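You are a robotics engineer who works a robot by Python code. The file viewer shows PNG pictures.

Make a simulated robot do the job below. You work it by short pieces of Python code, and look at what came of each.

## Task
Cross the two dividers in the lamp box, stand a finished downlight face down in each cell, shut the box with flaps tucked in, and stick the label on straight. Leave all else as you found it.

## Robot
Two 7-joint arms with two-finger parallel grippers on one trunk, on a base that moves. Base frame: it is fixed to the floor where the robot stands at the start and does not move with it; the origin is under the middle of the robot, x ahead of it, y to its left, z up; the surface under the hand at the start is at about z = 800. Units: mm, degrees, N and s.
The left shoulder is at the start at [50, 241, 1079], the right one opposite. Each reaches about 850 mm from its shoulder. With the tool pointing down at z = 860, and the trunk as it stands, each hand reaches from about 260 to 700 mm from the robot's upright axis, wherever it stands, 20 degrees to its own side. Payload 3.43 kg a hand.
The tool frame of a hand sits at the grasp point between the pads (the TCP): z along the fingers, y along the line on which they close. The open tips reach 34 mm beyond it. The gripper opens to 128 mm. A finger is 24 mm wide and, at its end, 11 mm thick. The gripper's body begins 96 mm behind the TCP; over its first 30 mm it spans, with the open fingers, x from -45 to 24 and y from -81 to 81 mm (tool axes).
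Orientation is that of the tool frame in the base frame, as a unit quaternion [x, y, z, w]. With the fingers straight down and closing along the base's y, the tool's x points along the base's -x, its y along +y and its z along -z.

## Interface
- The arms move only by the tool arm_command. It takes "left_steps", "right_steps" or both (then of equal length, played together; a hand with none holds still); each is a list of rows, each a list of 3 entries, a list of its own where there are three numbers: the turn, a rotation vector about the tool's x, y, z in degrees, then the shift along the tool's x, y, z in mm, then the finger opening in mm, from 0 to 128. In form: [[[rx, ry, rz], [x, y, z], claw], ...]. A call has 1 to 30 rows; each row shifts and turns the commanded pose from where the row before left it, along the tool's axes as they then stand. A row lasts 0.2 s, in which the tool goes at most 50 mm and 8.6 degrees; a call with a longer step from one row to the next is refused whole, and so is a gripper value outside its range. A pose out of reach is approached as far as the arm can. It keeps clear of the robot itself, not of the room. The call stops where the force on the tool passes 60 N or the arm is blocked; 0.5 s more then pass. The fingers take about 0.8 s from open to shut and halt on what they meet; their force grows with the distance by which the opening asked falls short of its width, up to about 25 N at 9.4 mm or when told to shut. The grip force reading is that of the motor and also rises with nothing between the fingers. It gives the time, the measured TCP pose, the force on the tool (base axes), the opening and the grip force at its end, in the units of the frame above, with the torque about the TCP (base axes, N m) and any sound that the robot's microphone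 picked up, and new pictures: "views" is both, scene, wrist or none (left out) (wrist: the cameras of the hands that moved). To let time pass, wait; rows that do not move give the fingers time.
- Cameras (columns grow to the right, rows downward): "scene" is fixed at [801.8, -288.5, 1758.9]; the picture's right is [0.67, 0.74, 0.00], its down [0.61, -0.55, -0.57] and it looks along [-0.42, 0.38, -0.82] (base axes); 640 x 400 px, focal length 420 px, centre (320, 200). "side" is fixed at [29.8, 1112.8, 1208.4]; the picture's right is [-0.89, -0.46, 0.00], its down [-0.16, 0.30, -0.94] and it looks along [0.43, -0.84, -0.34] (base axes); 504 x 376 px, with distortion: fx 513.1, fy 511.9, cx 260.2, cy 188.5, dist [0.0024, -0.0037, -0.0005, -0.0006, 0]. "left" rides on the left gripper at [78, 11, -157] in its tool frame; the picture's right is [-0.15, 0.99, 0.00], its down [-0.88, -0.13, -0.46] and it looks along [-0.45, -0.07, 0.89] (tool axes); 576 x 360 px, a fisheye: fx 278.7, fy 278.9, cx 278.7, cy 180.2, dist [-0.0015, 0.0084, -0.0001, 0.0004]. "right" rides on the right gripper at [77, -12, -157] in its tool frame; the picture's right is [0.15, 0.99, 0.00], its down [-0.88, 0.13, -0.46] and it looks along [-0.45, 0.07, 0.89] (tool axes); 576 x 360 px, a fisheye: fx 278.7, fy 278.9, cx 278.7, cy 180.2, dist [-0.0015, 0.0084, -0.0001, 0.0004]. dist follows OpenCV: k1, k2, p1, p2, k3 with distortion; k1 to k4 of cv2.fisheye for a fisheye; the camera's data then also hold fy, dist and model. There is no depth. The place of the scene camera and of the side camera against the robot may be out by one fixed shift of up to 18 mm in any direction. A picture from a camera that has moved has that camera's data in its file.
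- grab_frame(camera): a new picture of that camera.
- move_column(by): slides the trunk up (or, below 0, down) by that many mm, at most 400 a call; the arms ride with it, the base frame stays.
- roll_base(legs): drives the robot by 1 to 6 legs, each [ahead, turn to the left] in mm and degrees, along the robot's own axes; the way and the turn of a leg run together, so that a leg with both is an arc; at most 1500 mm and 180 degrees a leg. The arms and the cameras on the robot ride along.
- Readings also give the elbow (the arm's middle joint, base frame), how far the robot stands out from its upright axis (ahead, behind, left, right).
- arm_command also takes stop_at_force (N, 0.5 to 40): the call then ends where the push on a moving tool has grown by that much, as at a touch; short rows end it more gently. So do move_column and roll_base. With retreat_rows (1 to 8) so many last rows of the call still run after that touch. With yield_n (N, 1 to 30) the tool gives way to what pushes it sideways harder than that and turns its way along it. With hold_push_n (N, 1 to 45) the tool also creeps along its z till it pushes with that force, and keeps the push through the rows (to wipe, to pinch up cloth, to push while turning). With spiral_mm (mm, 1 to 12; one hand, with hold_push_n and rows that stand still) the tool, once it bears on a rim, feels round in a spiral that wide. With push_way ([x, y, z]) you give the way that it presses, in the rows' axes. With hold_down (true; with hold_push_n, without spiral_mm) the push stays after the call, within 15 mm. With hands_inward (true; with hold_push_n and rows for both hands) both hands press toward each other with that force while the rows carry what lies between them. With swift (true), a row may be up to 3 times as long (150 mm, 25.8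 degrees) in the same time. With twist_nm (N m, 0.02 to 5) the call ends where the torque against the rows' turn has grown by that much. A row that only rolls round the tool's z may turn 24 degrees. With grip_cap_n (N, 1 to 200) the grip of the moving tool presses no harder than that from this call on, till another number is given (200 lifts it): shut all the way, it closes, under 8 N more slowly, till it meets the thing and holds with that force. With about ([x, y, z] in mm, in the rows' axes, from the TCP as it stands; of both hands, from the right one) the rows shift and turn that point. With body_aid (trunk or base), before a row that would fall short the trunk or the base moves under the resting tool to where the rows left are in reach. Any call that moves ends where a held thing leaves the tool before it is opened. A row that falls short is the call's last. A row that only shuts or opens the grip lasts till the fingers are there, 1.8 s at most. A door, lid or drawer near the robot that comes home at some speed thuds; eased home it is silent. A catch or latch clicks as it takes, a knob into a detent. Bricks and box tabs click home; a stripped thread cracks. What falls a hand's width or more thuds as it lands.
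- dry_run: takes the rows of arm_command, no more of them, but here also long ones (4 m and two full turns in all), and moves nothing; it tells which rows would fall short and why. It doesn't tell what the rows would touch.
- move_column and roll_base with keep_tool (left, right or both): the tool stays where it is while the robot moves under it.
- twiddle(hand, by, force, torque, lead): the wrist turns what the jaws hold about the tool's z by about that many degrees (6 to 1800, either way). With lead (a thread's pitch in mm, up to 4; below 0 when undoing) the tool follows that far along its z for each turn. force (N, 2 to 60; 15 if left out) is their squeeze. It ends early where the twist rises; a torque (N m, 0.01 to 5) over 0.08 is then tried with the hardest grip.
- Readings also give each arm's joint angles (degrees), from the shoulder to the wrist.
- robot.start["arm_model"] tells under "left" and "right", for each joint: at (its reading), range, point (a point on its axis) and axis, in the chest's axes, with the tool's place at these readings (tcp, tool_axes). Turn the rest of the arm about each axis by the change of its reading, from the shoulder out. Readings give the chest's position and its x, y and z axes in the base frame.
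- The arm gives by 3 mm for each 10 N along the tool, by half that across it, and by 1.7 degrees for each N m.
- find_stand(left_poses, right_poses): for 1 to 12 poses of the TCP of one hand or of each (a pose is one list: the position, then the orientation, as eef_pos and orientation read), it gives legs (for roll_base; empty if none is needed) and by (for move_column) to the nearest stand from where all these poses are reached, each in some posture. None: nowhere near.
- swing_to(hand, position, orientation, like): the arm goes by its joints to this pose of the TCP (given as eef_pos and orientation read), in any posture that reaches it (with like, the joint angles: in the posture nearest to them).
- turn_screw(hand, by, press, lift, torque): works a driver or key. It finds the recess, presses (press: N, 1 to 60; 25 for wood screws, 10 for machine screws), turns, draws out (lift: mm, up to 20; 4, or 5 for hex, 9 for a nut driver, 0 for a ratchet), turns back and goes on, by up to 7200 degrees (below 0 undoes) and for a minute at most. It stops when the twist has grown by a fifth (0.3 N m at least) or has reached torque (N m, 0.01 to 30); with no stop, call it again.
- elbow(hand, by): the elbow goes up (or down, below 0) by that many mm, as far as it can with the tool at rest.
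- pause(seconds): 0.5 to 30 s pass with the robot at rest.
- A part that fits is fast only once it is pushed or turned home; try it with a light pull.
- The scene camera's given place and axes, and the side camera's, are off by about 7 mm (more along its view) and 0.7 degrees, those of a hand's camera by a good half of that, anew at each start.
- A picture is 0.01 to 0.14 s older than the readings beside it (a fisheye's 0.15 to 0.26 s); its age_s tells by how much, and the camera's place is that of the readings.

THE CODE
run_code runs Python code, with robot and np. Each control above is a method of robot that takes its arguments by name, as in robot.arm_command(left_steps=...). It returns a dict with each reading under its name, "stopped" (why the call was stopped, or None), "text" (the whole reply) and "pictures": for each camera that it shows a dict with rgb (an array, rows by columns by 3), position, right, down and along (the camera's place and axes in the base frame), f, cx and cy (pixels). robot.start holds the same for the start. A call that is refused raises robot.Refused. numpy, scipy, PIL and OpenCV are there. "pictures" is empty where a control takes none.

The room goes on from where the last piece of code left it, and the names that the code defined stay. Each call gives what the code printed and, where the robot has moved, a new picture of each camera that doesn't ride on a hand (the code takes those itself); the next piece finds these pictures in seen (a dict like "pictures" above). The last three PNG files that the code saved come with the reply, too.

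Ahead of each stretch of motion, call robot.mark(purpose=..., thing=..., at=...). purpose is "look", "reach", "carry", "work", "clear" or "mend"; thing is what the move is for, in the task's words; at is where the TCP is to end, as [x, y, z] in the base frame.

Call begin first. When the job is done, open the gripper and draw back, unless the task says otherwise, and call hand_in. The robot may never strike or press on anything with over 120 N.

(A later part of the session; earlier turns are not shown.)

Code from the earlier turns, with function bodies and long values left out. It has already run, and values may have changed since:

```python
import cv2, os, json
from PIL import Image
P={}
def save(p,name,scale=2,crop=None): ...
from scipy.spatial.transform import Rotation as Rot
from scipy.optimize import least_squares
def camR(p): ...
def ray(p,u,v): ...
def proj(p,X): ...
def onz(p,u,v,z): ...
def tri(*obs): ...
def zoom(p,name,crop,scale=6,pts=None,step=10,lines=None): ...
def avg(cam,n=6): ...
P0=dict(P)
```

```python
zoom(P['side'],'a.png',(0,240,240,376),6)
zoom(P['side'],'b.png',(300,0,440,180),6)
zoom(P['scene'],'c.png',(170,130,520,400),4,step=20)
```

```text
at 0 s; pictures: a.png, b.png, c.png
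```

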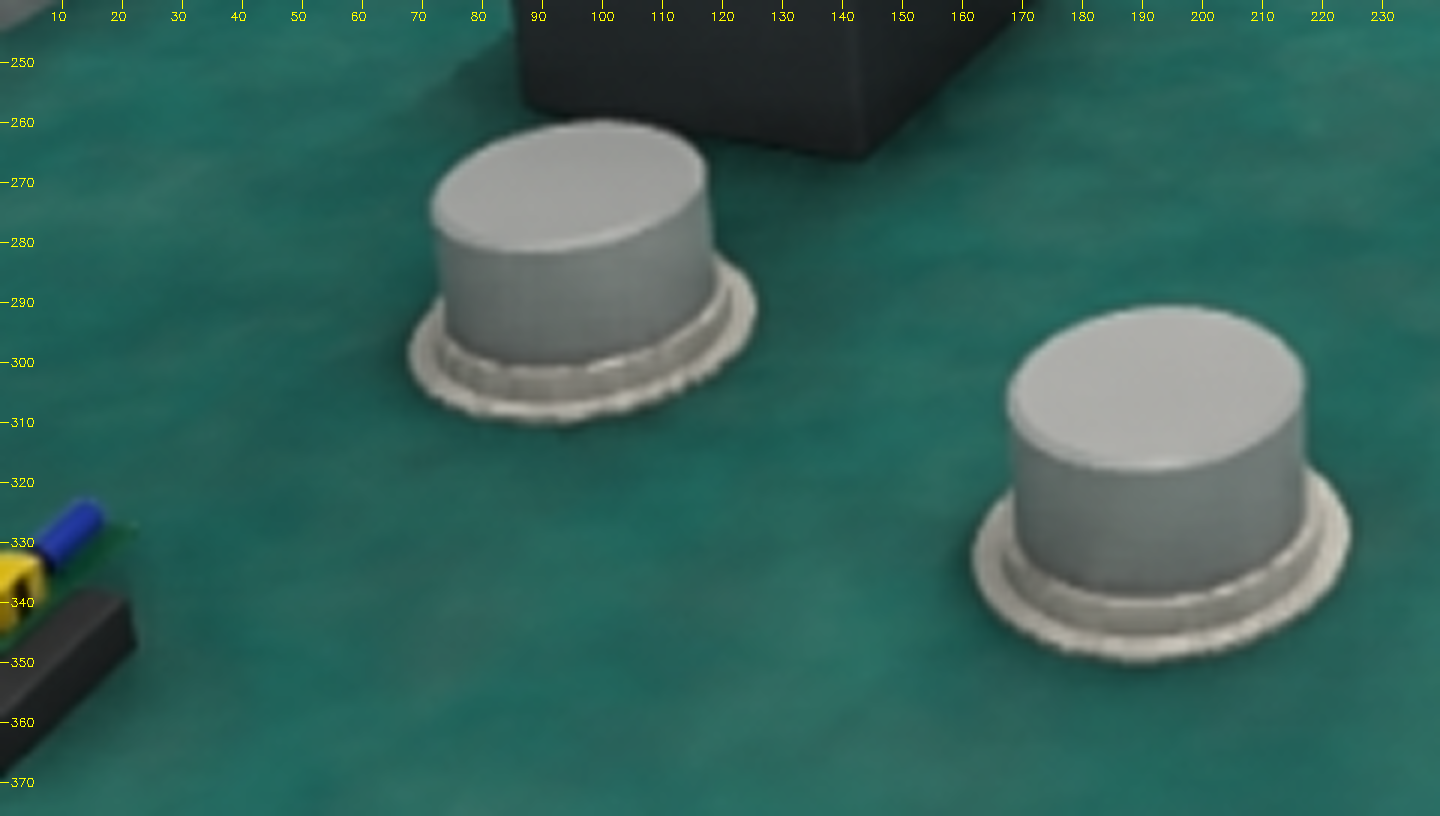

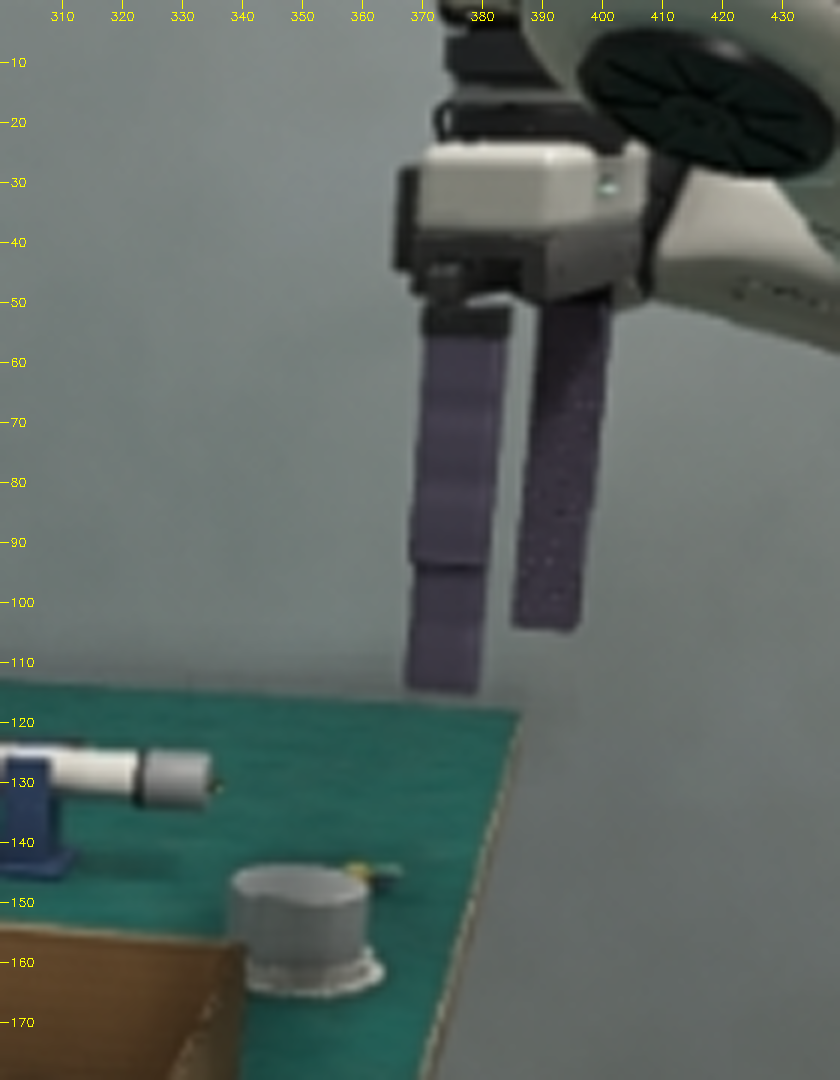

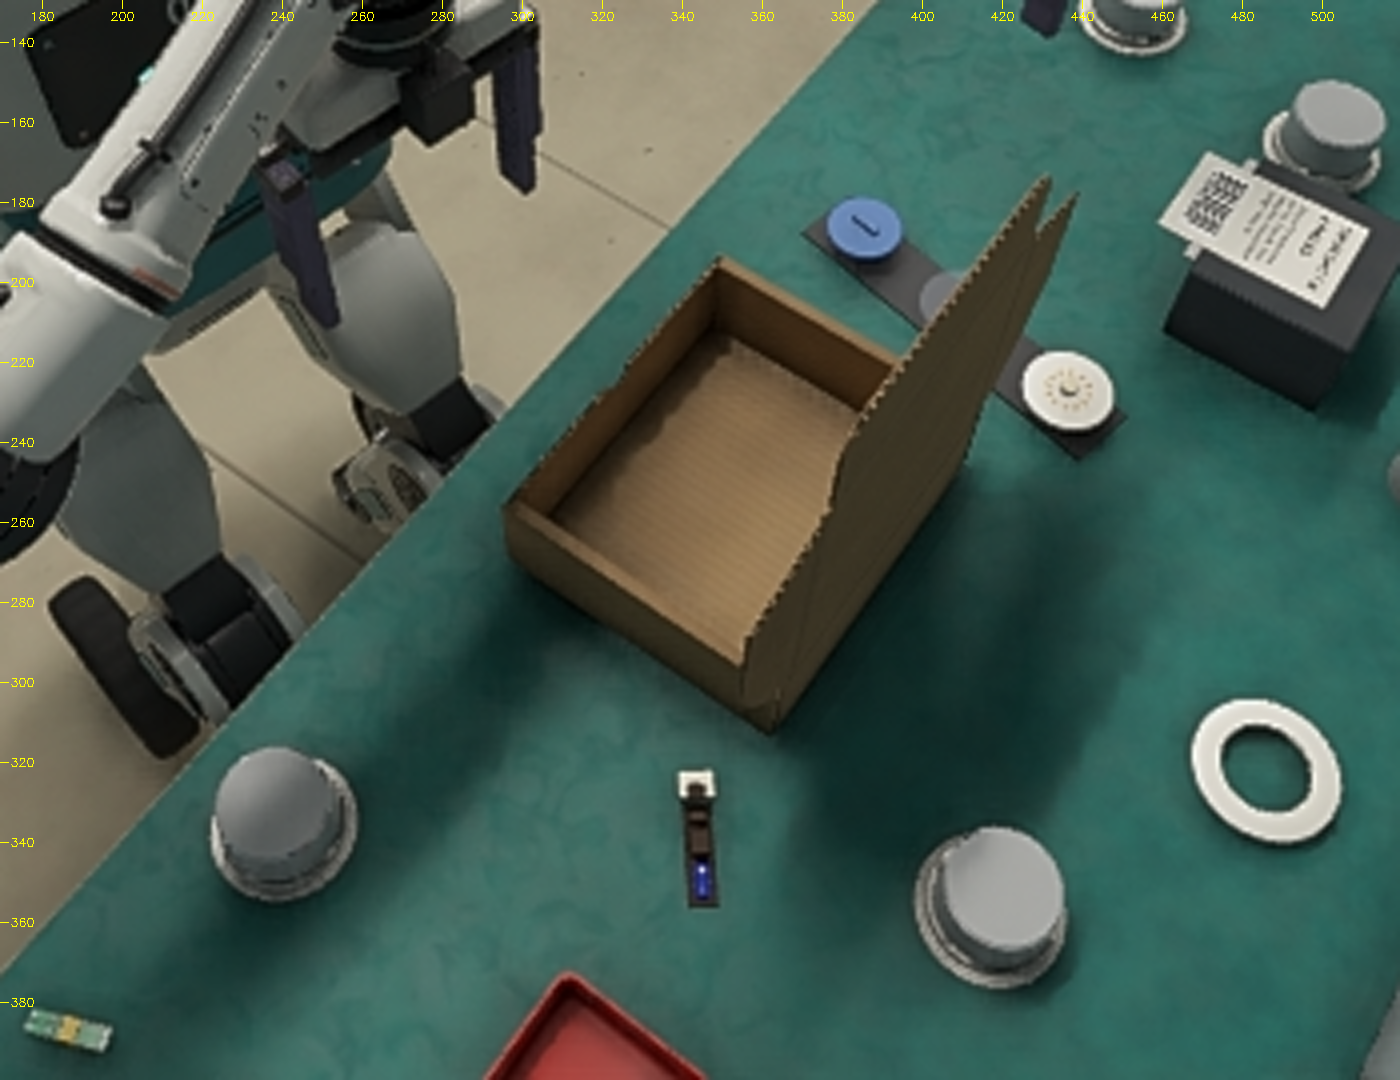

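```python
S=robot.start
def pose(r,h): return np.array(r[h+'_eef_pos'],float),Rot.from_quat(r[h+'_orientation'])
for k in P0: P0[k]['cam']=k
OBS=[] # (name, picture, u,v, sigma)
def add(name,sig=0.7,**kw):
    for c,(u,v) in kw.items(): OBS.append((name,P0[c],u,v,sig))
add('labNL',scene=(471.9,167.4),left=(331.6,164.6),side=(165.6,222.9),right=(496.2,265.4))
add('labNR',scene=(458.9,185.0),left=(276.6,182.6),side=(184.4,206.4),right=(468.4,272.6))
add('labFR',scene=(500.7,206.6),left=(302.6,244.8),side=(126.6,199.6))
add('labFL',scene=(512.1,186.7),left=(350.6,230.0),side=(103.4,215.1),right=(477.1,300.4))
add('sNR',scene=(369.9,188.1),left=(167,60),right=(439.7,162.7),side=(309.6,237.1))
add('sNL',left=(198.2,52.2),right=(460.9,166.6),side=(299.6,247.1))
add('sFL',scene=(451.4,233.6),left=(233.6,201.2),side=(185.1,221.4))
add('blue',scene=(385.7,186.4),left=(183.6,80),right=(448.9,187.1),side=(287.6,229.4))
add('white',scene=(436.6,227),left=(213,190.6),side=(205.9,211.4))
add('L1',scene=(455.9,124.1),right=(550.4,202.9),side=(192.2,304.2),left=(413.7,43.7))
add('L2',scene=(504.4,157.9),right=(513.6,263.7),side=(94.4,270.6))
add('L3',scene=(238.6,330.4),side=(349.4,146.6))
add('L4',scene=(420.4,351.6),side=(207.6,155.9))
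add('FL',scene=(349.5,193.5),left=(92.5,89.5),right=(409.5,179),side=(325.5,186.5))
add('FR',scene=(295,256.5),left=(18.5,150),right=(242,188.5),side=(340.5,156.5))
add('FLb',left=(116.5,82),right=(392.5,159.7),side=(323.5,218))
add('inBRb',left=(88.3,214),right=(264.5,260),sig=1)
add('d1slot',scene=(575,130.3),left=(515.3,181.5),right=(544,276.7),sig=1)
add('ring',scene=(486.3,322),side=(148.5,183.6),sig=1)
KNOWN={}
for h,obs in [('left',[('side',(0,75,34),198.2,146.8),('side',(0,-64,34),245.7,128.7),('scene',(0,-75,34),428.1,136.9),('scene',(0,64,34),463.5,109.8),('left',(12,-64,34),193.3,151.2),('left',(12,64,34),372,125.3)]),
              ('right',[('side',(0,75,34),373.2,115),('side',(0,-64,34),390.5,104.5),('scene',(0,64,34),297.6,176),('scene',(0,-75,34),249,209),('right',(12,64,34),366.7,161.5),('right',(12,-64,34),193,139.5)])]:
    t,R=pose(S,h)
    for i,(c,q,u,v) in enumerate(obs):
        n=f'{h}tip{i}';KNOWN[n]=t+R.apply(q);OBS.append((n,P0[c],u,v,1.0))
CAMS=['scene','side','left','right']
CAL={c:np.zeros(6) for c in CAMS}
def corr(p,d=None):
    if d is None: d=CAL[p['cam']]
    q=dict(p);Rm=camR(p)
    u,_,vt=np.linalg.svd(Rm);Rm=u@vt
    q['position']=p['position']+Rm.T@d[:3]
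    R2=Rot.from_rotvec(np.radians(d[3:])).as_matrix()@Rm
    q['right'],q['down'],q['along']=R2
    return q
def BA(verbose=True):
    names=sorted({o[0] for o in OBS if o[0] not in KNOWN})
    X0=[tri(*[(corr(o[1]),o[2],o[3]) for o in OBS if o[0]==n])[0] for n in names]
    x0=np.r_[np.concatenate([CAL[c] for c in CAMS]),np.concatenate(X0)]
    def res(x):
        D={c:x[6*i:6*i+6] for i,c in enumerate(CAMS)}
        X=dict(KNOWN);X.update({n:x[24+3*i:27+3*i] for i,n in enumerate(names)})
        cache={};r=[]
        for n,p,u,v,s in OBS:
            if id(p) not in cache: cache[id(p)]=corr(p,D[p['cam']])
            r.append((proj(cache[id(p)],X[n])-[u,v])/s)
        for c in CAMS:
            r.append(D[c]/(np.array([12,12,12,.7,.7,.7]) if c in('scene','side') else np.array([3,3,3,.5,.5,.5])))
        return np.concatenate(r)
    s=least_squares(res,x0,loss='soft_l1')
    for i,c in enumerate(CAMS): CAL[c]=s.x[6*i:6*i+6]
    X={n:s.x[24+3*i:27+3*i] for i,n in enumerate(names)}
    r=res(s.x)
    if verbose:
        for c in CAMS: print(c,CAL[c].round(2))
        for n in names: print(n,X[n].round(1))
        for i,o in enumerate(OBS):
            e=r[2*i:2*i+2]*o[4]
            if np.linalg.norm(e)>1.0: print('  res',o[0],o[1]['cam'],e.round(1))
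    return X
X=BA()
```

```text
scene [  2.45 -10.28   4.73  -0.82   0.59   0.08]
side [ -2.3    0.72 -16.35  -0.04   0.18   0.69]
left [-1.01  0.52  7.44  0.34  0.36 -0.16]
right [-2.73 -5.97  3.08  0.17 -0.2  -0.44]
FL [356.  210.1 868.8]
FLb [356.3 210.2 801.3]
FR [402.7 -14.7 867.2]
L1 [371.7 650.9 838.8]
L2 [550.5 645.5 838.3]
L3 [ 446.4 -216.8  839.4]
L4 [744.   46.8 835.8]
blue [382.1 330.  817.1]
d1slot [628.  910.9 826.8]
inBRb [585.3  33.5 804.3]
labFL [631.3 538.9 872.5]
labFR [647.4 463.3 872.2]
labNL [518.5 515.4 872.6]
labNR [534.6 439.9 872.2]
ring [799.9 222.1 803. ]
sFL [597.6 355.  797.9]
sNL [347.  354.4 799.5]
sNR [347.4 304.4 798.7]
white [562.7 330.8 817.1]
  res lefttip1 side [-0.8 -1. ]
  res lefttip5 left [-1.1  0.1]
  res righttip4 right [-1.3  0.1]
at 0 s; pictures: none, as the robot has not moved
```

```python
C={c:corr(P0[c]) for c in CAMS}
sc,sd,lf,rt=C['scene'],C['side'],C['left'],C['right']
np.set_printoptions(suppress=True,precision=1)
a=np.radians(11.7); BX=np.array([np.cos(a),np.sin(a),0]);BY=np.array([-np.sin(a),np.cos(a),0]);BZ=np.array([0,0,1.])
BO=np.r_[(X['FL'][:2]+X['FR'][:2])/2,0]
def tob(Q): Q=np.asarray(Q)-BO; return np.array([Q@BX,Q@BY,Q@BZ]).T
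def frb(q): q=np.asarray(q,float); return BO+q@np.array([BX,BY,BZ])
def onpl(p,u,v,pt,n):
    o,d=ray(p,u,v); return o+d*((pt-o)@n)/(d@n)
print('BRb',tob(onz(sc,362,313,799)),'FRb',tob(onz(rt,247.5,167,799)),'FLb',tob(X['FLb']))
print('BLtop',tob(onz(sd,232,178,868)),'BLb',tob(onz(sd,232.5,208.5,799)))
print('inBRb',tob(X['inBRb']),'inBLb',tob(onz(rt,374,252.5,802)))
print('inner BR top',tob(tri((lf,72,233.5),(sd,262.5,151.5))[0]))
print('notch',tob(onz(rt,321.5,186,868)),tob(onz(rt,339,184.5,868)))
print('wall',tob(onz(rt,255,275,868)),tob(onz(rt,261,275,868)),tob(onz(rt,403,185,868)),tob(onz(rt,409,185,868)))
print('lid R top crease',tri((lf,19,307),(sd,261,73.5),(sc,377,257)), tob(tri((lf,19,307),(sd,261,73.5),(sc,377,257))[0]))
print('R wing top',tri((lf,14,296),(sd,268.5,81.5),(sc,355.7,289)),tob(tri((lf,14,296),(sd,268.5,81.5),(sc,355.7,289))[0]))
print('L wing top',tri((sd,223,104.5),(sc,439.3,177.3)),tob(tri((sd,223,104.5),(sc,439.3,177.3))[0]))
print('L crease',tri((sd,233,87),(sc,428.5,189.5)),tob(tri((sd,233,87),(sc,428.5,189.5))[0]))
print('L flap top',tri((sd,235,53),(sc,431.5,173)),tob(tri((sd,235,53),(sc,431.5,173))[0]))
print('R flap top',tri((sd,259.5,47),(sc,380.5,242),(lf,8,340)),tob(tri((sd,259.5,47),(sc,380.5,242),(lf,8,340))[0]))
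print('D1 near top',tri((sc,550.7,108.7),(lf,534,142.5)),'far top',onz(sc,608.7,142,858))
print('D2 near top',tri((sc,560.7,104.6),(lf,545.3,146)),'far top',tri((sc,612.3,133.3),(lf,524.3,219.3)))
print('slot top',tri((sc,579,125),(lf,523,187)))
print('holder',onz(sc,557.3,138.7,801),onz(sc,571.5,147.3,801),onz(lf,498,166,801),onz(lf,492.7,188,801))
print('easel',onz(sc,552.3,103,803),onz(sc,612,127.7,803),onz(lf,545.5,118,803),onz(lf,538,193,803))
print('table edge',onz(sc,170,372,799),onz(sc,390,130,799),onz(sc,502,2,799))
print('back edge',onz(sc,510,398,799),onz(sc,632,120,799))
```

```text
BRb [ 193.7 -113.4  799. ] FRb [   0.  -113.8  799. ] FLb [  0.2 114.8 801.3]
BLtop [196.5 117.2 868. ] BLb [196.  117.3 799. ]
inBRb [ 188.6 -104.7  804.3] inBLb [193.  105.9 802. ]
inner BR top [ 194.4 -114.5  863.7]
notch [  2.6 -10.4 868. ] [  2.  13. 868.]
wall [ 161.6 -115.5  868. ] [ 162.  -105.6  868. ] [  9.4 106.4 868. ] [ 10.1 116.  868. ]
lid R top crease (array([ 590.5,   41.2, 1058.4]), [0.8, 1.7, 0.9]) [ 195.3  -98.2 1058.4]
R wing top (array([ 602.7,  -22.9, 1030.9]), [0.3, 1.8, 1.9]) [ 194.2 -163.4 1030.9]
L wing top (array([ 538.4,  298.1, 1031.1]), [0.7, 0.7]) [ 196.4  164.  1031.1]
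L crease (array([ 552.3,  236.8, 1055.2]), [0.7, 0.7]) [ 197.5  101.1 1055.2]
L flap top (array([ 553.4,  225. , 1120.4]), [1.3, 1.3]) [ 196.2   89.3 1120.4]
R flap top (array([ 595.9,   43.9, 1116.1]), [2.4, 6.6, 7.2]) [ 201.1  -96.6 1116.1]
D1 near top (array([533.9, 912.7, 850.9]), [1.0, 1.0]) far top [722.9 899.4 858. ]
D2 near top (array([544.7, 954.3, 849.9]), [1.2, 1.2]) far top (array([712.8, 949.6, 852.2]), [0.8, 0.8])
slot top (array([628.7, 913.5, 848.8]), [0.7, 0.7])
holder [605.2 870.1 801. ] [653.  869.4 801. ] [600.6 872.9 801. ] [650.7 871.1 801. ]
easel [ 509.4 1002.3  803. ] [ 696.1 1037.6  803. ] [ 505.4 1002.2  803. ] [ 691.4 1041.3  803. ]
table edge [ 405.4 -378.5  799. ] [229.8 516.5 799. ] [  39.2 1411.3  799. ]
back edge [929.  125.7 799. ] [ 722.3 1123.5  799. ]
at 0 s; pictures: none, as the robot has not moved
```

```python
at=np.radians(11.2); TU=np.array([np.cos(at),np.sin(at),0]);TV=np.array([-np.sin(at),np.cos(at),0])
def tot(Q): Q=np.asarray(Q,float); return np.array([Q@TU,Q@TV,Q[...,2]]).T
for n,Q in dict(leg_mid_r=onz(rt,337,81,0),leg_mid_s=onz(sd,357,300,0),leg_l=onz(rt,523,95,0),leg_r=onz(rt,104,108,0),
   wheelR=onz(rt,232,33,80),wheelL=onz(rt,326,46,80),wheelRs=onz(sc,212,318,60),wheelRs2=onz(sc,185,278,100)).items(): print(n,Q,tot(Q))
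zoom(P['side'],'a.png',(340,0,504,376),3,step=20)
zoom(P['scene'],'b.png',(50,40,330,330),4,step=20)
zoom(P['right'],'c.png',(150,0,576,140),3,step=20)
```

```text
leg_mid_r [321.1 277.9   0. ] [368.9 210.3   0. ]
leg_mid_s [ 542.2 -788.     0. ] [ 378.8 -878.3    0. ]
leg_l [ 105.3 1380.2    0. ] [ 371.3 1333.5    0. ]
leg_r [ 549.7 -801.6    0. ] [ 383.5 -893.1    0. ]
wheelR [ 183.3 -172.6   80. ] [ 146.2 -205.    80. ]
wheelL [184.  191.5  80. ] [217.7 152.1  80. ]
wheelRs [  35.  -215.9   60. ] [  -7.6 -218.6   60. ]
wheelRs2 [-172.9 -205.8  100. ] [-209.6 -168.3  100. ]
at 0 s; pictures: a.png, b.png, c.png
```

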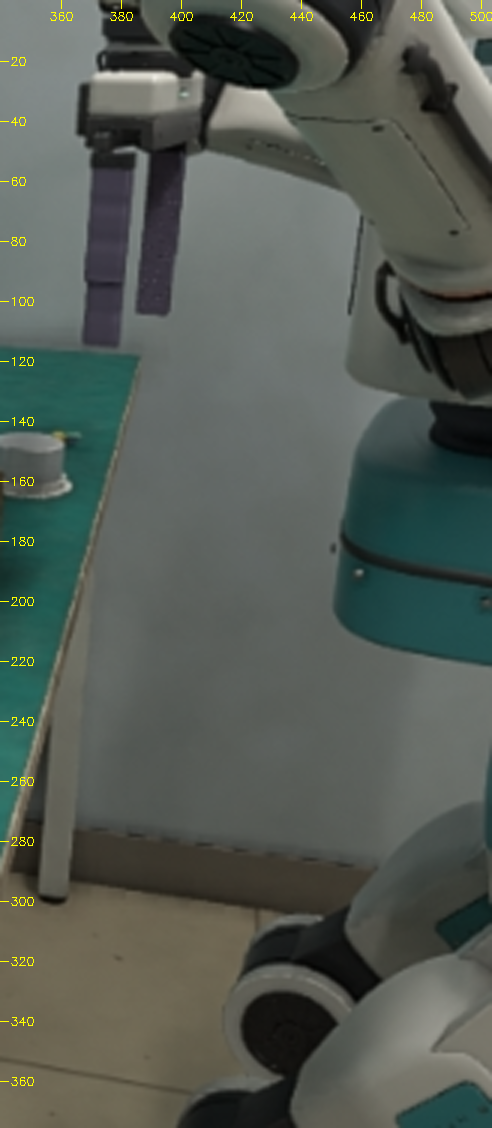

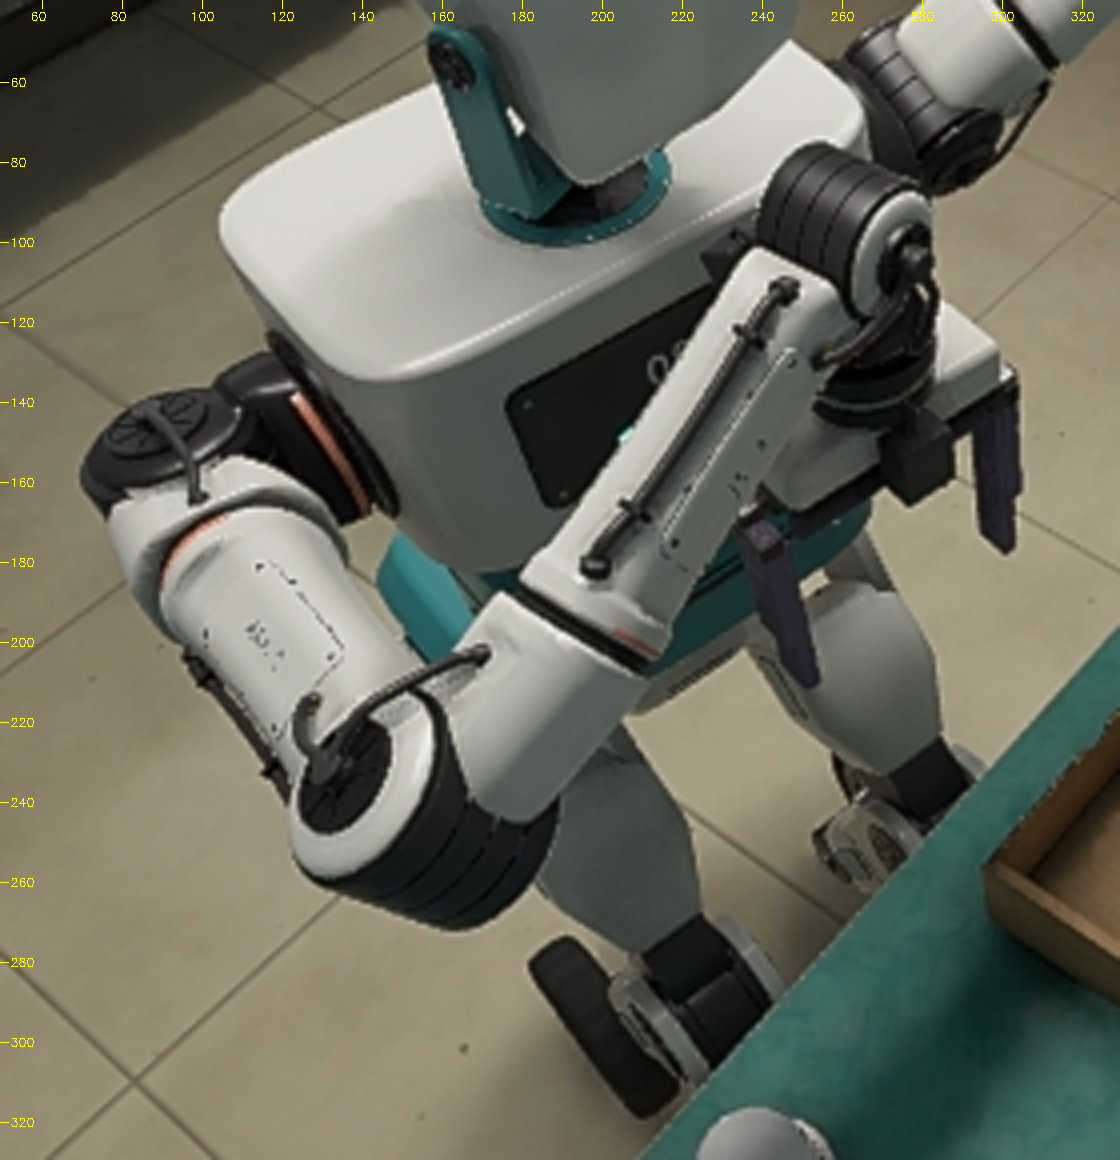

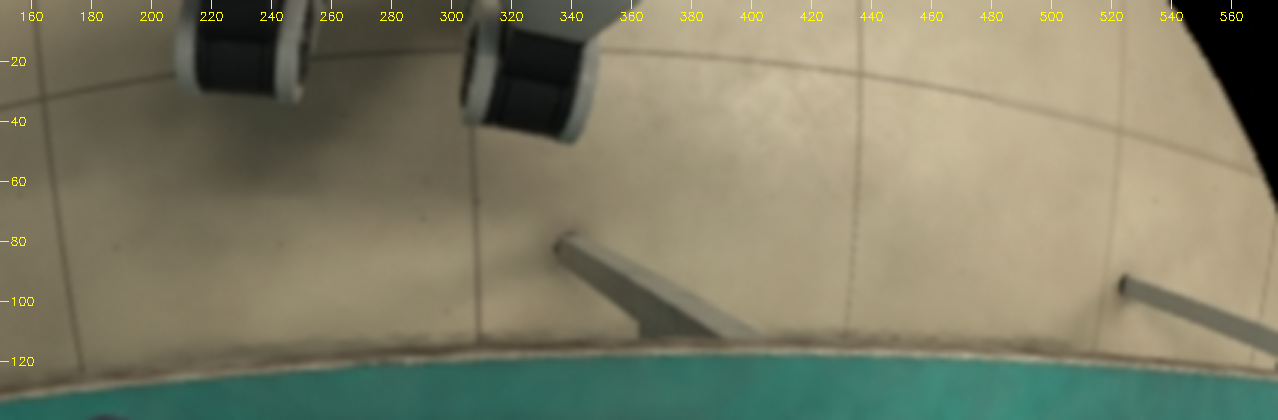

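```python
from scipy.spatial.transform import Slerp
ST={'r':robot.start}
def upd(r):
    if 'left_eef_pos' in r: ST['r']=r
    return r
def cur(h): return pose(ST['r'],h)
def Rz(d): return Rot.from_euler('z',d,degrees=True)
def Rt(yaw=0,tilt=0,roll=0,side=0):
    # fingers down, leaning forward by tilt toward heading yaw; roll about tool z
    return Rz(yaw)*Rot.from_euler('x',side,degrees=True)*Rot.from_euler('y',180-tilt,degrees=True)*Rot.from_euler('z',roll,degrees=True)
def tcp_from_tip(tip,R,d=34): return np.asarray(tip,float)-R.apply([0,0,d])
def rows_from(p0,R0,poses):
    rows=[]
    for p,R,w in poses:
        rows.append([[float(x) for x in np.degrees((R0.inv()*R).as_rotvec())],[float(x) for x in R0.inv().apply(p-p0)],float(np.clip(w,0,128))]); p0,R0=p,R
    return rows
R1=Rt(20,20);p0,R0=cur('right')
print(R1.apply([0,0,1]),Rt().as_quat())
r=robot.dry_run(right_steps=[[[0,0,90],[100,0,0],50]]);print(r['text'],r.keys())
print('hip',onpl(sd,452,195,np.array([0,80,0]),np.array([0,1,0])),onpl(sd,452,195,np.array([0,0,0]),np.array([0,1,0])),'chest',onpl(sd,456,115,np.array([0,0,0]),np.array([0,1,0])))
print('stool',tot(onz(sc,272,35,0)),tot(onz(sc,305,10,0)))
Rr=Rt(-2,35);Rl=Rt(-2,25)
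pr=tcp_from_tip([570,914,836],Rr);pl=tcp_from_tip([599,952,836],Rl)
r=robot.find_stand(left_poses=[list(pl)+list(Rl.as_quat())],right_poses=[list(pr)+list(Rr.as_quat())]);print(r['text'])
```

```text
[ 0.3  0.1 -0.9] [0. 1. 0. 0.]
right hand would fall short: row 1 (row 1: the arm would meet the robot's body; short by 41.0 mm and 37.0 degrees; no clear posture reaches the last pose from here; it does with the base -100.0 mm ahead and 0.0 to the left; with body_aid the robot looks for a place from which the rows are in reach) dict_keys(['stopped', 'text', 'right hand would fall short', 'pictures'])
hip [131.   80.  850.1] [139.1   0.  822.4] chest [154.2   0.  998.2]
stool [-1172.5  1508.2     0. ] [-1180.6  1899.4     0. ]
legs: [[0.0, -90.0], [-825.0, 0.0], [0.0, 90.0]]
by: 0.0
at 0 s; pictures: scene, side
```

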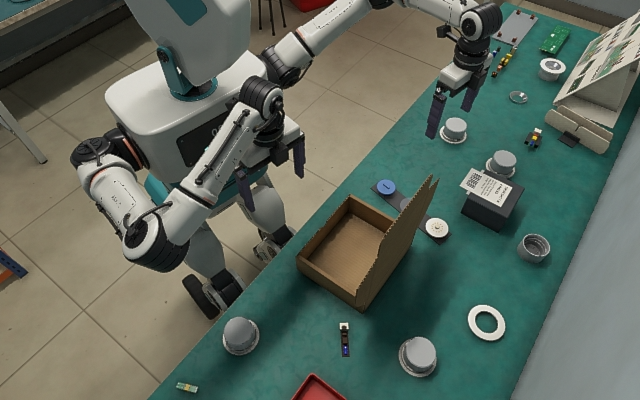

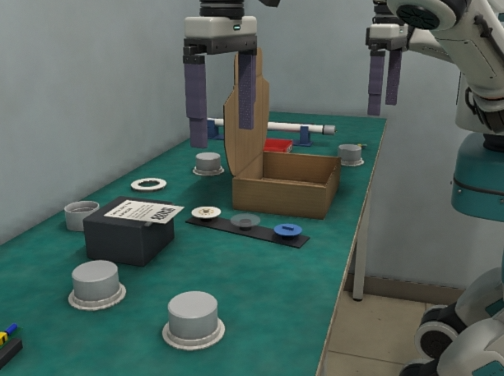

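```python
AM=robot.start['arm_model']
def rodr(a,t):
    K=np.array([[0,-a[2],a[1]],[a[2],0,-a[0]],[-a[1],a[0],0]]);return np.eye(3)+np.sin(t)*K+(1-np.cos(t))*K@K
AMn={h:dict(at=np.array(AM[h]['at']),pt=np.array(AM[h]['point']),ax=np.array([np.array(a)/np.linalg.norm(a) for a in AM[h]['axis']]),tcp=np.array(AM[h]['tcp']),Rt=Rot.from_matrix(np.array(AM[h]['tool_axes']).T).as_matrix(),rg=np.array(AM[h]['range'])) for h in AM}
def fk(h,q):
    m=AMn[h];R=np.eye(3);t=np.zeros(3);pts=[];axs=[]
    for i in range(7):
        pts.append(R@m['pt'][i]+t);axs.append(R@m['ax'][i])
        Ri=rodr(m['ax'][i],np.radians(q[i]-m['at'][i]))
        t=R@(m['pt'][i]-Ri@m['pt'][i])+t;R=R@Ri
    return R@m['tcp']+t,R@m['Rt'],np.array(pts),np.array(axs)
def ik(h,p,R,q0,stand,it=60):
    # stand = (x,y,heading,chest z)
    Rb=Rz(stand[2]);pc=Rb.inv().apply(np.asarray(p)-[stand[0],stand[1],stand[3]]);Rc=(Rb.inv()*R).as_matrix()
    q=np.array(q0,float);rg=AMn[h]['rg'];mid=rg.mean(1);half=(rg[:,1]-rg[:,0])/2
    for k in range(it):
        t,Rm,pts,axs=fk(h,q)
        e=np.r_[pc-t,200*Rot.from_matrix(Rc@Rm.T).as_rotvec()]
        J=np.vstack([np.cross(axs,t-pts).T,200*axs.T])
        n=(q-mid)/half;W=np.diag(1/(1+30*n**8))
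        Ji=W@J.T@np.linalg.inv(J@W@J.T+25*np.eye(6))
        dq=Ji@e+(np.eye(7)-Ji@J)@(-0.15*n**5)*(k<it-8)
        s=np.abs(dq).max(); dq*=min(1,.25/max(s,1e-9))
        q=np.clip(q+np.degrees(dq),rg[:,0]+1,rg[:,1]-1)
    t,Rm,pts,axs=fk(h,q)
    err=np.linalg.norm(pc-t)+200*np.linalg.norm(Rot.from_matrix(Rc@Rm.T).as_rotvec())
    return q,err,Rb.apply(pts)+[stand[0],stand[1],stand[3]]
def stand_uv(u,v,hd=0,z=1079): Q=u*TU+v*TV; return (Q[0],Q[1],11.2+hd,z)
q0={h:robot.start[h+'_joint angles'] for h in ['left','right']}
for st in [(110,760,0),(110,700,0),(90,700,15),(100,660,20),(70,760,0)]:
    s=stand_uv(*st)
    for h,p,R in [('right',pr,Rr),('left',pl,Rl)]:
        q,e,pts=ik(h,p,R,q0[h],s);print(st,h,q,round(e,1),pts[3],round(np.linalg.norm(pts[5]-pts[1])))
print()
T={'D1':('right',tcp_from_tip(frb([97,-58,838]),Rt(101.7,35)),Rt(101.7,35)),
   'D2':('left',tcp_from_tip(frb([67,0,836]),Rt(11.7,25)),Rt(11.7,25)),
   'L4':('right',[744,47,850],Rt(11.7,20)),'L3':('right',[446,-217,850],Rt(11.7,20)),'L2':('left',[550,645,850],Rt(11.7,20)),'L1':('left',[372,651,850],Rt(11.7,20)),
   'cFL':('left',frb([50,52,855]),Rt(11.7,20)),'cFR':('right',frb([50,-52,855]),Rt(11.7,20))}
for st in [(30,23,0),(60,23,0),(90,23,0)]:
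    s=stand_uv(*st)
    for n,(h,p,R) in T.items():
        q,e,pts=ik(h,p,R,q0[h],s);print(st,n,q,round(e,1),pts[3],round(np.linalg.norm(pts[5]-pts[1])))
```

```text
(110, 760, 0) right [ 91.5  -1.2 -96.4  70.   58.4 -82.1  88.4] 0.0 [ 354.6  626.2 1084.8] 523
(110, 760, 0) left [-65.  146.   61.8  78.8  92.8 -53.2  49.8] 240.2 [ 172.8 1216.6 1183.2] 497
(110, 700, 0) right [ 88.3 -13.4 -92.   55.   54.7 -83.3  84.4] 0.0 [ 341.3  628.2 1069.3] 560
(110, 700, 0) left [-65.  146.   58.4  78.6  96.3 -51.1  42.1] 162.1 [ 184.5 1158.2 1182.1] 497
(90, 700, 15) right [  94.2    8.5 -100.6   72.7   61.8  -84.1   96. ] 0.0 [ 392.6  622.4 1097.9] 515
(90, 700, 15) left [-65.  146.   64.8  72.1  97.3 -49.9  38.1] 405.5 [  41.3 1193.1 1184.2] 517
(100, 660, 20) right [  95.5    8.7 -102.7   72.8   63.9  -85.5  100.4] 0.0 [ 415.7  622.5 1104.4] 515
(100, 660, 20) left [-65.  146.   65.2  72.   99.1 -48.8  33.1] 419.6 [  15.9 1161.7 1184.3] 517
(70, 760, 0) right [ 88.1  -5.1 -91.3  56.7  54.8 -79.8  78.8] 0.0 [ 308.7  638.4 1068.1] 556
(70, 760, 0) left [-65.  146.   60.8  70.2  97.5 -51.8  43. ] 293.9 [ 133.6 1209.  1182.9] 522

(30, 23, 0) D1 [ 68.5  43.5 -65.5 102.9  97.3 -73.7 -36.6] 0.0 [ 379.3 -351.5  999.8] 411
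(30, 23, 0) D2 [-65.  146.   73.1 121.7  75.9 -76.4 110.9] 211.2 [ 237.   476.7 1186.8] 332
(30, 23, 0) L4 [ 84.4   6.2 -74.7  37.6  65.  -77.   30.3] 0.0 [ 427.  -152.4 1053.9] 590
(30, 23, 0) L3 [ 51.1  86.1 -52.  139.5  71.9 -79.2  53.4] 0.0 [ 216.6 -493.7 1065.3] 249
(30, 23, 0) L2 [-65.  138.7  25.7  51.1 141.  -50.  -11.6] 4.7 [ 208.2  512.5 1163.5] 568
(30, 23, 0) L1 [-17.6  98.8   8.2  93.4  95.9 -60.2   5.9] 0.0 [   1.2  581.3 1120.9] 448
(30, 23, 0) cFL [-65.  146.   69.2 122.4  79.8 -71.9 102.3] 123.6 [ 237.3  477.1 1185.6] 329
(30, 23, 0) cFR [ 101.6   23.8 -101.7  120.4   75.6  -80.9   98.1] 0.0 [ 422.6 -247.9 1133.8] 338
(60, 23, 0) D1 [ 66.4  46.5 -64.3 110.3  95.9 -73.  -32.4] 0.0 [ 398.6 -360.1  996.4] 382
(60, 23, 0) D2 [-65.  146.   74.4 126.6  75.8 -78.6 116.5] 212.1 [ 266.3  482.4 1187.3] 310
(60, 23, 0) L4 [ 85.9  14.2 -82.8  54.3  70.4 -77.3  40.3] 0.0 [ 460.3 -189.4 1059.8] 561
(60, 23, 0) L3 [ 40.3  93.  -43.2 143.   72.6 -74.7  55.5] 22.4 [ 219.8 -495.2 1090.3] 232
(60, 23, 0) L2 [-58.6 133.   24.4  62.9 132.7 -47.1  -5.8] 0.0 [ 205.2  535.1 1176.7] 541
(60, 23, 0) L1 [-19.3  80.3  26.3  99.2  80.1 -78.2   5.5] 0.0 [  -0.4  582.2 1032.2] 426
(60, 23, 0) cFL [-65.  146.   70.3 127.7  79.  -73.7 107.9] 121.5 [ 266.6  482.8 1185.9] 305
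(60, 23, 0) cFR [ 103.4   23.  -102.7  125.8   76.   -81.2  104.1] 0.0 [ 450.9 -238.3 1142.8] 314
(90, 23, 0) D1 [ 64.2  49.2 -63.  117.3  94.4 -72.4 -28.4] 0.0 [ 417.8 -367.   993.3] 352
(90, 23, 0) D2 [-65.  146.   75.8 131.3  76.1 -80.8 122.5] 217.7 [ 295.7  488.1 1187.7] 288
(90, 23, 0) L4 [ 87.7  19.8 -87.3  66.6  72.5 -77.2  47.8] 0.0 [ 489.  -213.2 1067.9] 532
(90, 23, 0) L3 [ 39.7 102.6 -45.5 143.   73.5 -67.3  56.8] 83.5 [ 216.  -491.2 1129.3] 232
(90, 23, 0) L2 [-52.  128.1  21.6  72.7 125.8 -45.4  -0.8] 0.0 [ 203.2  553.4 1185.9] 515
(90, 23, 0) L1 [-27.6  73.2  39.5 104.5  76.6 -84.1   4. ] 0.0 [   6.   576.7 1003.3] 405
(90, 23, 0) cFL [-65.  146.   71.7 132.8  78.6 -75.7 113.9] 124.5 [ 296.   488.5 1186.4] 281
(90, 23, 0) cFR [ 105.3   21.5 -103.4  130.9   76.6  -81.4  110.4] 0.0 [ 479.1 -224.8 1152.5] 290
at 0 s; pictures: none, as the robot has not moved
```

```python
robot.mark(purpose='reach',thing='dividers',at=[float(x) for x in pr])
r=upd(robot.roll_base(legs=[[0,101.3],[640,0],[165,-90]]))
print(r['text'])
xy=r['robot x, y, heading'];print(tot([xy[0],xy[1],0]))
```

```text
t: 11.8
left_eef_pos: [304.2, 1285.6, 1051.8]
left_orientation: [-0.084, 0.996, 0.001, -0.001]
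left_force: [-0.7, -0.4, -0.2]
left_moment: [-0.01, 0.03, -0.03]
left_width: 128.1
left_finger_force: 0.0
left_joint angles: [-24.8, 123.6, 33.1, 80.8, 119.4, -98.1, 9.7]
left_elbow: [8.0, 1272.3, 1238.2]
right_eef_pos: [247.9, 829.1, 1033.9]
right_orientation: [-0.083, 0.997, 0.0, 0.0]
right_force: [0.1, 0.2, 0.2]
right_moment: [-0.02, 0.02, -0.02]
right_width: 127.7
right_finger_force: 0.1
right_joint angles: [101.5, 5.3, -64.5, 103.0, 108.5, -112.5, 104.0]
right_elbow: [341.1, 570.0, 1148.6]
trunk travel left (down, up): [-250.0, 151.0]
robot x, y, heading: [-48.6, 759.1, 10.0]
stands out: [480.0, 280.0, 561.0, 314.0]
chest position: [-47.9, 758.8, 1079.3]
chest axes: [[0.986, 0.1665, -0.0002], [-0.1665, 0.986, 0.0], [0.0002, 0.0, 1.0]]
[ 99.8 754.1   0. ]
at 12 s; pictures: scene, side
```

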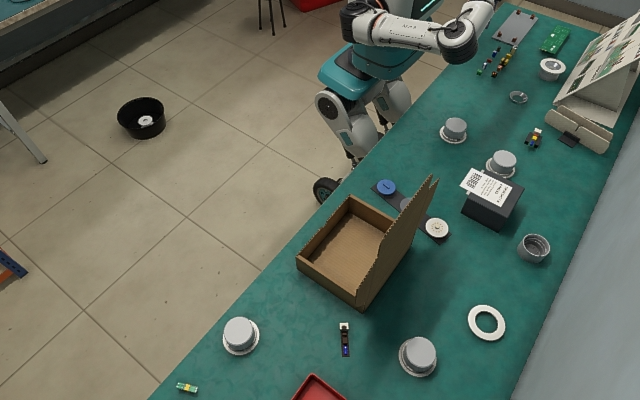

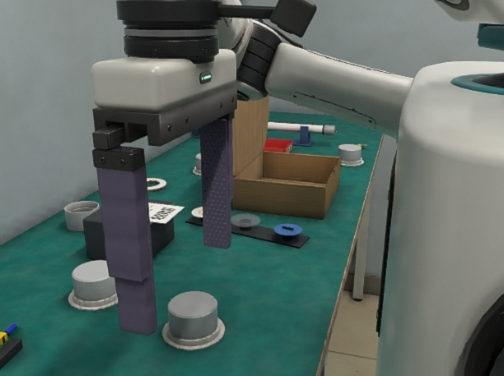

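```python
def shot(cam,n=4):
    p=avg(cam,n);p['cam']=cam
    if cam in('left','right'): p['tool']=cur(cam)
    return p
A={c:shot(c) for c in CAMS}
print('bin',tot(onz(sc,143,125,0)))
zoom(A['right'],'a.png',(0,0,576,360),2.5 and 2,step=40)
zoom(A['left'],'b.png',(0,0,576,360),2,step=40)
t,R=cur('right')
def finger_lines(t,R,w):
    L=[]
    for s in(1,-1):
        for x in (12,-12):
            L.append([t+R.apply([x,s*w/2,-96]),t+R.apply([x,s*w/2,34]),t+R.apply([x,s*(w/2+11),34]),t+R.apply([x,s*(w/2+11),0])])
    return L
zoom(corr(A['side']),'c.png',(70,0,330,350),3,lines=finger_lines(t,R,127.7),step=20)
```

```text
bin [-1198.2   372.     -0. ]
at 12 s; pictures: a.png, b.png, c.png
```

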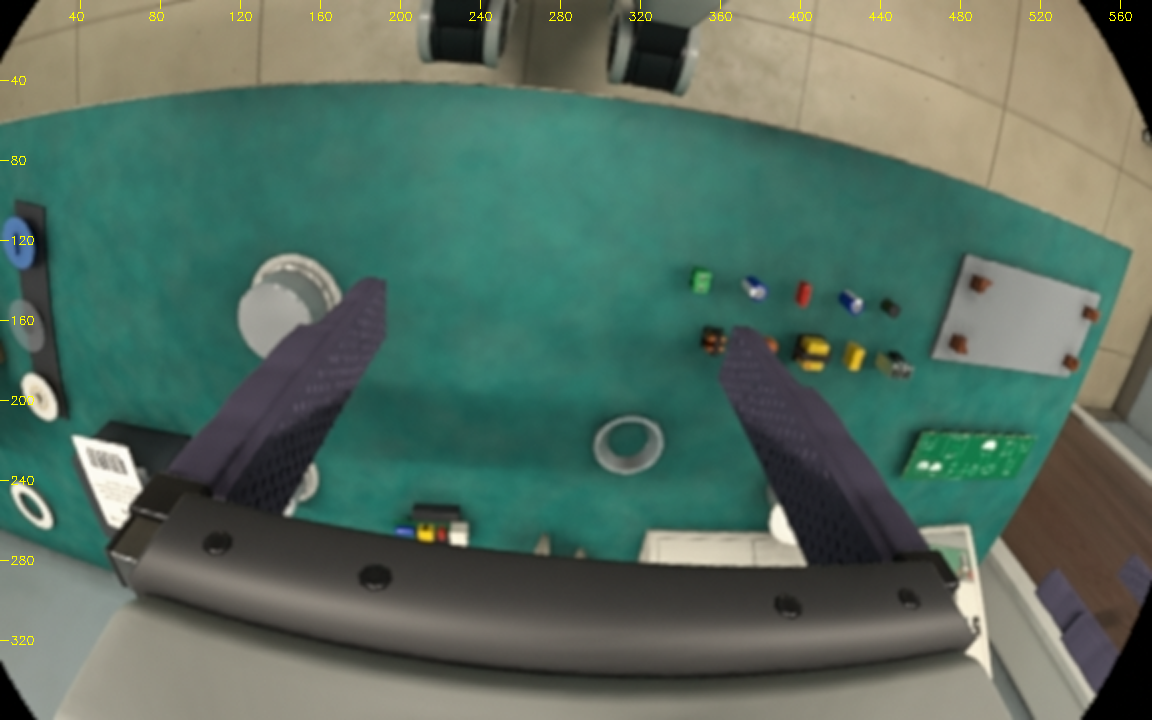

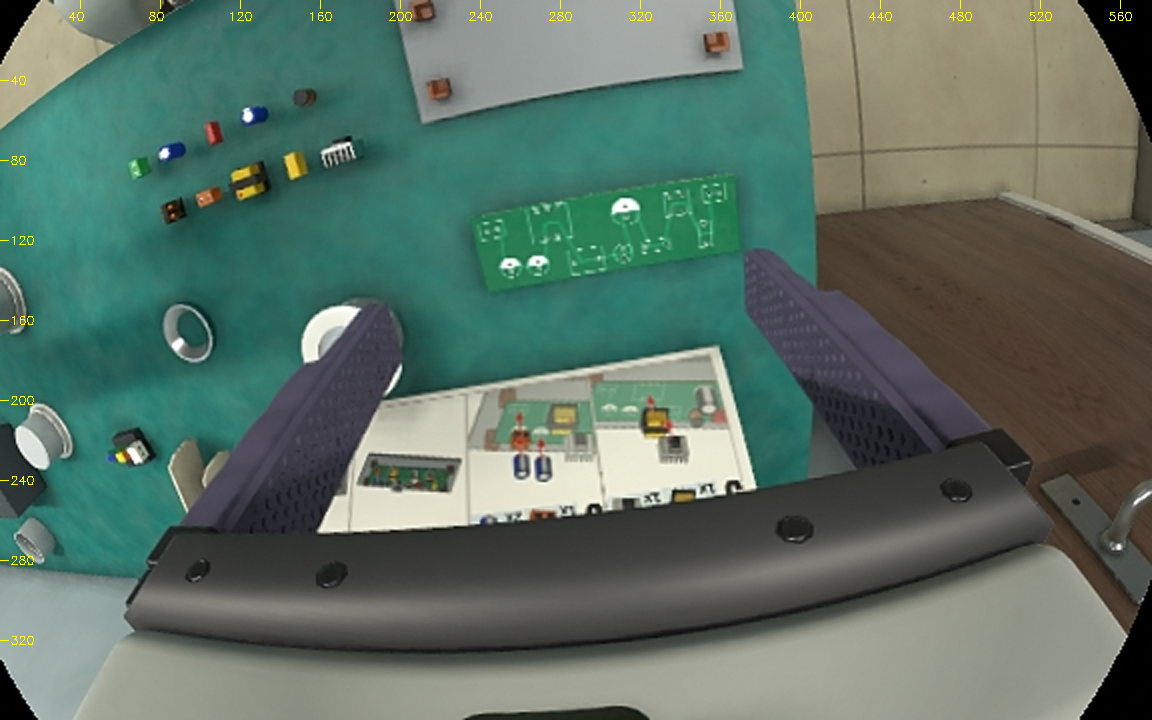

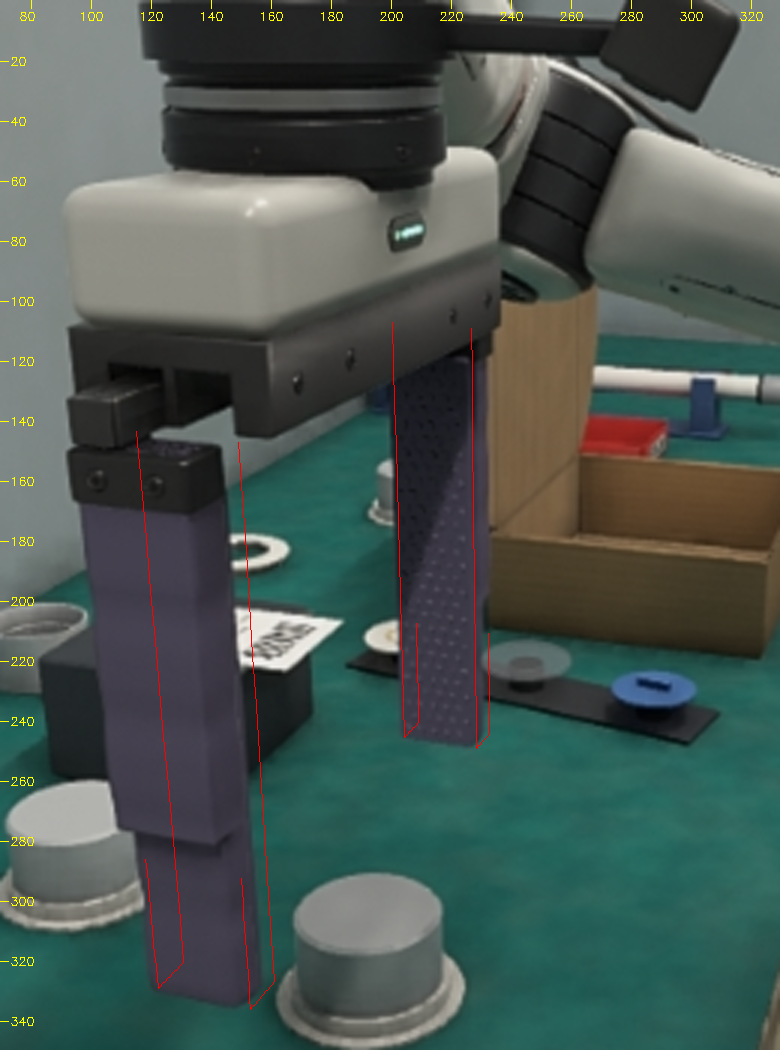

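```python
def path(p0,R0,w0,way,v=40,wv=7,n=None,blend=30,ease=True):
    # way: list of (pos,Rot,width); rounded corners, eased speed
    ps=[np.array(p0,float)]+[np.array(w[0],float) for w in way];Rs=[R0]+[w[1] for w in way];ws=[w0]+[w[2] for w in way]
    L=[max(np.linalg.norm(ps[i+1]-ps[i])/v,np.degrees((Rs[i].inv()*Rs[i+1]).magnitude())/wv,1e-3) for i in range(len(way))]
    s=np.r_[0,np.cumsum(L)];sl=Slerp(s,Rot.concatenate(Rs));ps=np.array(ps)
    lin=lambda x:np.array([np.interp(x,s,ps[:,k]) for k in range(3)])
    def P_(x):
        for i in range(1,len(s)-1):
            b0=min(blend/max(np.linalg.norm(ps[i]-ps[i-1]),1e-6),.5)*L[i-1];b1=min(blend/max(np.linalg.norm(ps[i+1]-ps[i]),1e-6),.5)*L[i]
            if s[i]-b0<x<s[i]+b1:
                u=(x-s[i]+b0)/(b0+b1);return (1-u)**2*lin(s[i]-b0)+2*u*(1-u)*ps[i]+u*u*lin(s[i]+b1)
        return lin(x)
    if n is None: n=max(1,int(np.ceil(s[-1]+(1 if ease and s[-1]>1.5 else 0))))
    wt=np.ones(n)
    if ease and n>2: wt[0]=wt[-1]=.5
    xs=np.minimum(np.cumsum(wt)/wt.sum()*s[-1],s[-1])
    return [(P_(x),sl(x),float(np.interp(x,s,ws))) for x in xs]
WID={'left':128.,'right':128.}
def brief(r):
    o=[]
    for h in('left','right'):
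        o.append(f"{h}: p={np.array(r[h+'_eef_pos'])} F={np.array(r[h+'_force'])} M={r[h+'_moment']} w={r[h+'_width']} g={r[h+'_finger_force']} q={np.array(r[h+'_joint angles']).round()}")
    ex={k:v for k,v in r.items() if not k.startswith(('left_','right_')) and k not in('text','pictures','trunk travel left (down, up)','robot x, y, heading','stands out','chest axes','stopped','chest position')}
    print('\n'.join(o),'\n stopped:',r['stopped'],ex,'chest',r.get('chest position'))
def plan(left=None,right=None,hold=0,**kw):
    W={h:w for h,w in(('left',left),('right',right)) if w is not None}
    n=kw.pop('n',None) or max(len(path(*cur(h),WID[h],w,**kw)) for h,w in W.items())
    out={}
    for h,w in W.items():
        ps=path(*cur(h),WID[h],w,n=n,**kw); ps+=[ps[-1]]*hold
        out[h+'_steps']=rows_from(*cur(h),ps)
    return out
def dry(pl): 
    r=robot.dry_run(**pl);print('dry',len(list(pl.values())[0]),'rows:',r['text']);return r
def run(pl,quiet=False,**kw):
    r=upd(robot.arm_command(**pl,**kw))
    for k,v in pl.items(): WID[k.split('_')[0]]=v[-1][2]
    if not quiet: brief(r)
    return r
def mark(p,t,at): robot.mark(purpose=p,thing=t,at=[float(x) for x in at])
def stand():
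    r=ST['r'];c=r['chest position'];a=r['chest axes'][0];return (c[0],c[1],np.degrees(np.arctan2(a[1],a[0])),c[2])
def iks(h,p,R,N=14,s=None):
    rng=np.random.default_rng(0);rg=AMn[h]['rg'];out=[]
    for i in range(N):
        q,e,pts=ik(h,p,R,rg[:,0]+rng.uniform(.15,.85,7)*(rg[:,1]-rg[:,0]),s or stand(),it=70)
        if e<2: out.append((q,pts[3]))
    return out
Rr=Rt(-2,35);Rl=Rt(-2,25)
preR=tcp_from_tip([555,913,905],Rr)
dry(plan(right=[(preR,Rr,24),(pr,Rr,24)]))
dry(plan(left=[(tcp_from_tip([585,952,905],Rl),Rl,24),(pl,Rl,24)]))
for q,e in iks('left',pl,Rl): print(q,e)
```

```text
dry 11 rows: every row is in reach
dry 14 rows: left hand would fall short: row 10, 11, 12, 13 (row 10: joint 1, 2 at its end (1 is at the shoulder); short by 33.0 mm and 2.0 degrees; another posture of the arm reaches the last pose; with body_aid the robot looks for a place from which the rows are in reach)
[ 90.1  18.8 -89.9  68.8  73.9 -70.8  41.1] [ 243.4 1134.9 1079.9]
[ 79.8  17.3 -71.8  68.8  60.3 -80.3  37. ] [ 242.8 1127.3 1032. ]
[ 82.9  18.1 -77.3  68.8  64.5 -77.5  38.5] [ 243.1 1131.2 1046.4]
[  95.4   18.5  -99.1   68.8  -99.1   65.7 -137.7] [ 243.1 1133.  1104.3]
[  95.5   18.4  -99.3   68.8  -99.    65.6 -137.7] [ 243.1 1133.  1104.7]
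[ 81.1  17.6 -74.1  68.8  62.  -79.1  37.6] [ 243.  1129.1 1038. ]
[ 83.5  18.2 -78.3  68.8  65.2 -76.9  38.7] [ 243.2 1131.8 1049.1]
[ 91.9  18.8 -93.   68.8  76.3 -69.1  41.6] [ 243.3 1134.7 1088.2]
[ 91.2  18.8 -91.8  68.8  75.4 -69.8  41.4] [ 243.4 1134.8 1085. ]
at 12 s; pictures: scene, side
```

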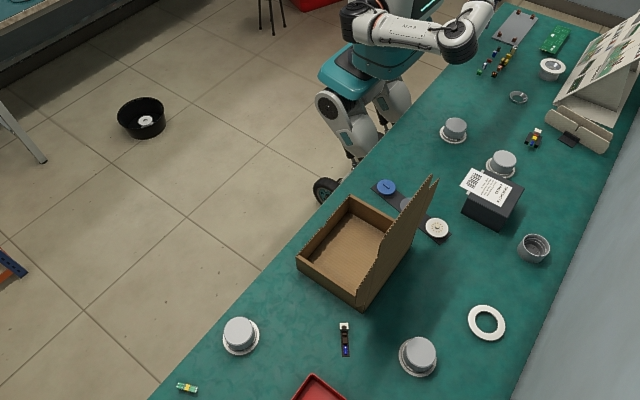

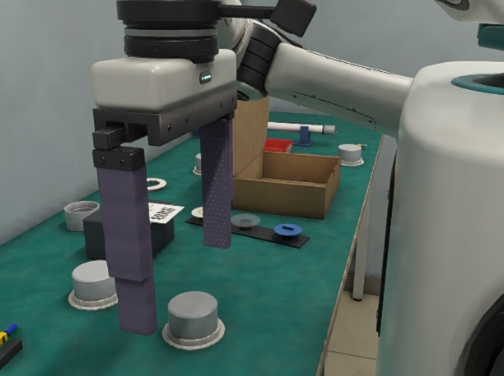

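```python
mark('reach','divider (slot up)',preR)
r=run(plan(right=[(preR,Rr,30)]))
B={c:shot(c) for c in ['right','scene']}
zoom(B['right'],'a.png',(170,90,400,290),5)
zoom(B['scene'],'b.png',(480,20,640,170),6)
```

```text
left: p=[ 304.3 1285.4 1052.1] F=[ 0.1 -0.5 -0.5] M=[0.04, -0.01, 0.03] w=128.1 g=0.0 q=[-25. 124.  33.  81. 120. -98.  10.]
right: p=[537.7 915.1 932.2] F=[-0.3 -0.4  0.6] M=[-0.01, -0.02, 0.0] w=30.0 g=0.1 q=[ 104.   -6. -101.   66.   73.  -80.   86.] 
 stopped: None {'t': 14.1, "right joints allow a turn about the tool's z of": [90.0, -260.0]} chest [-48.9, 758.9, 1078.0]
at 14 s; pictures: scene, side, a.png, b.png
```

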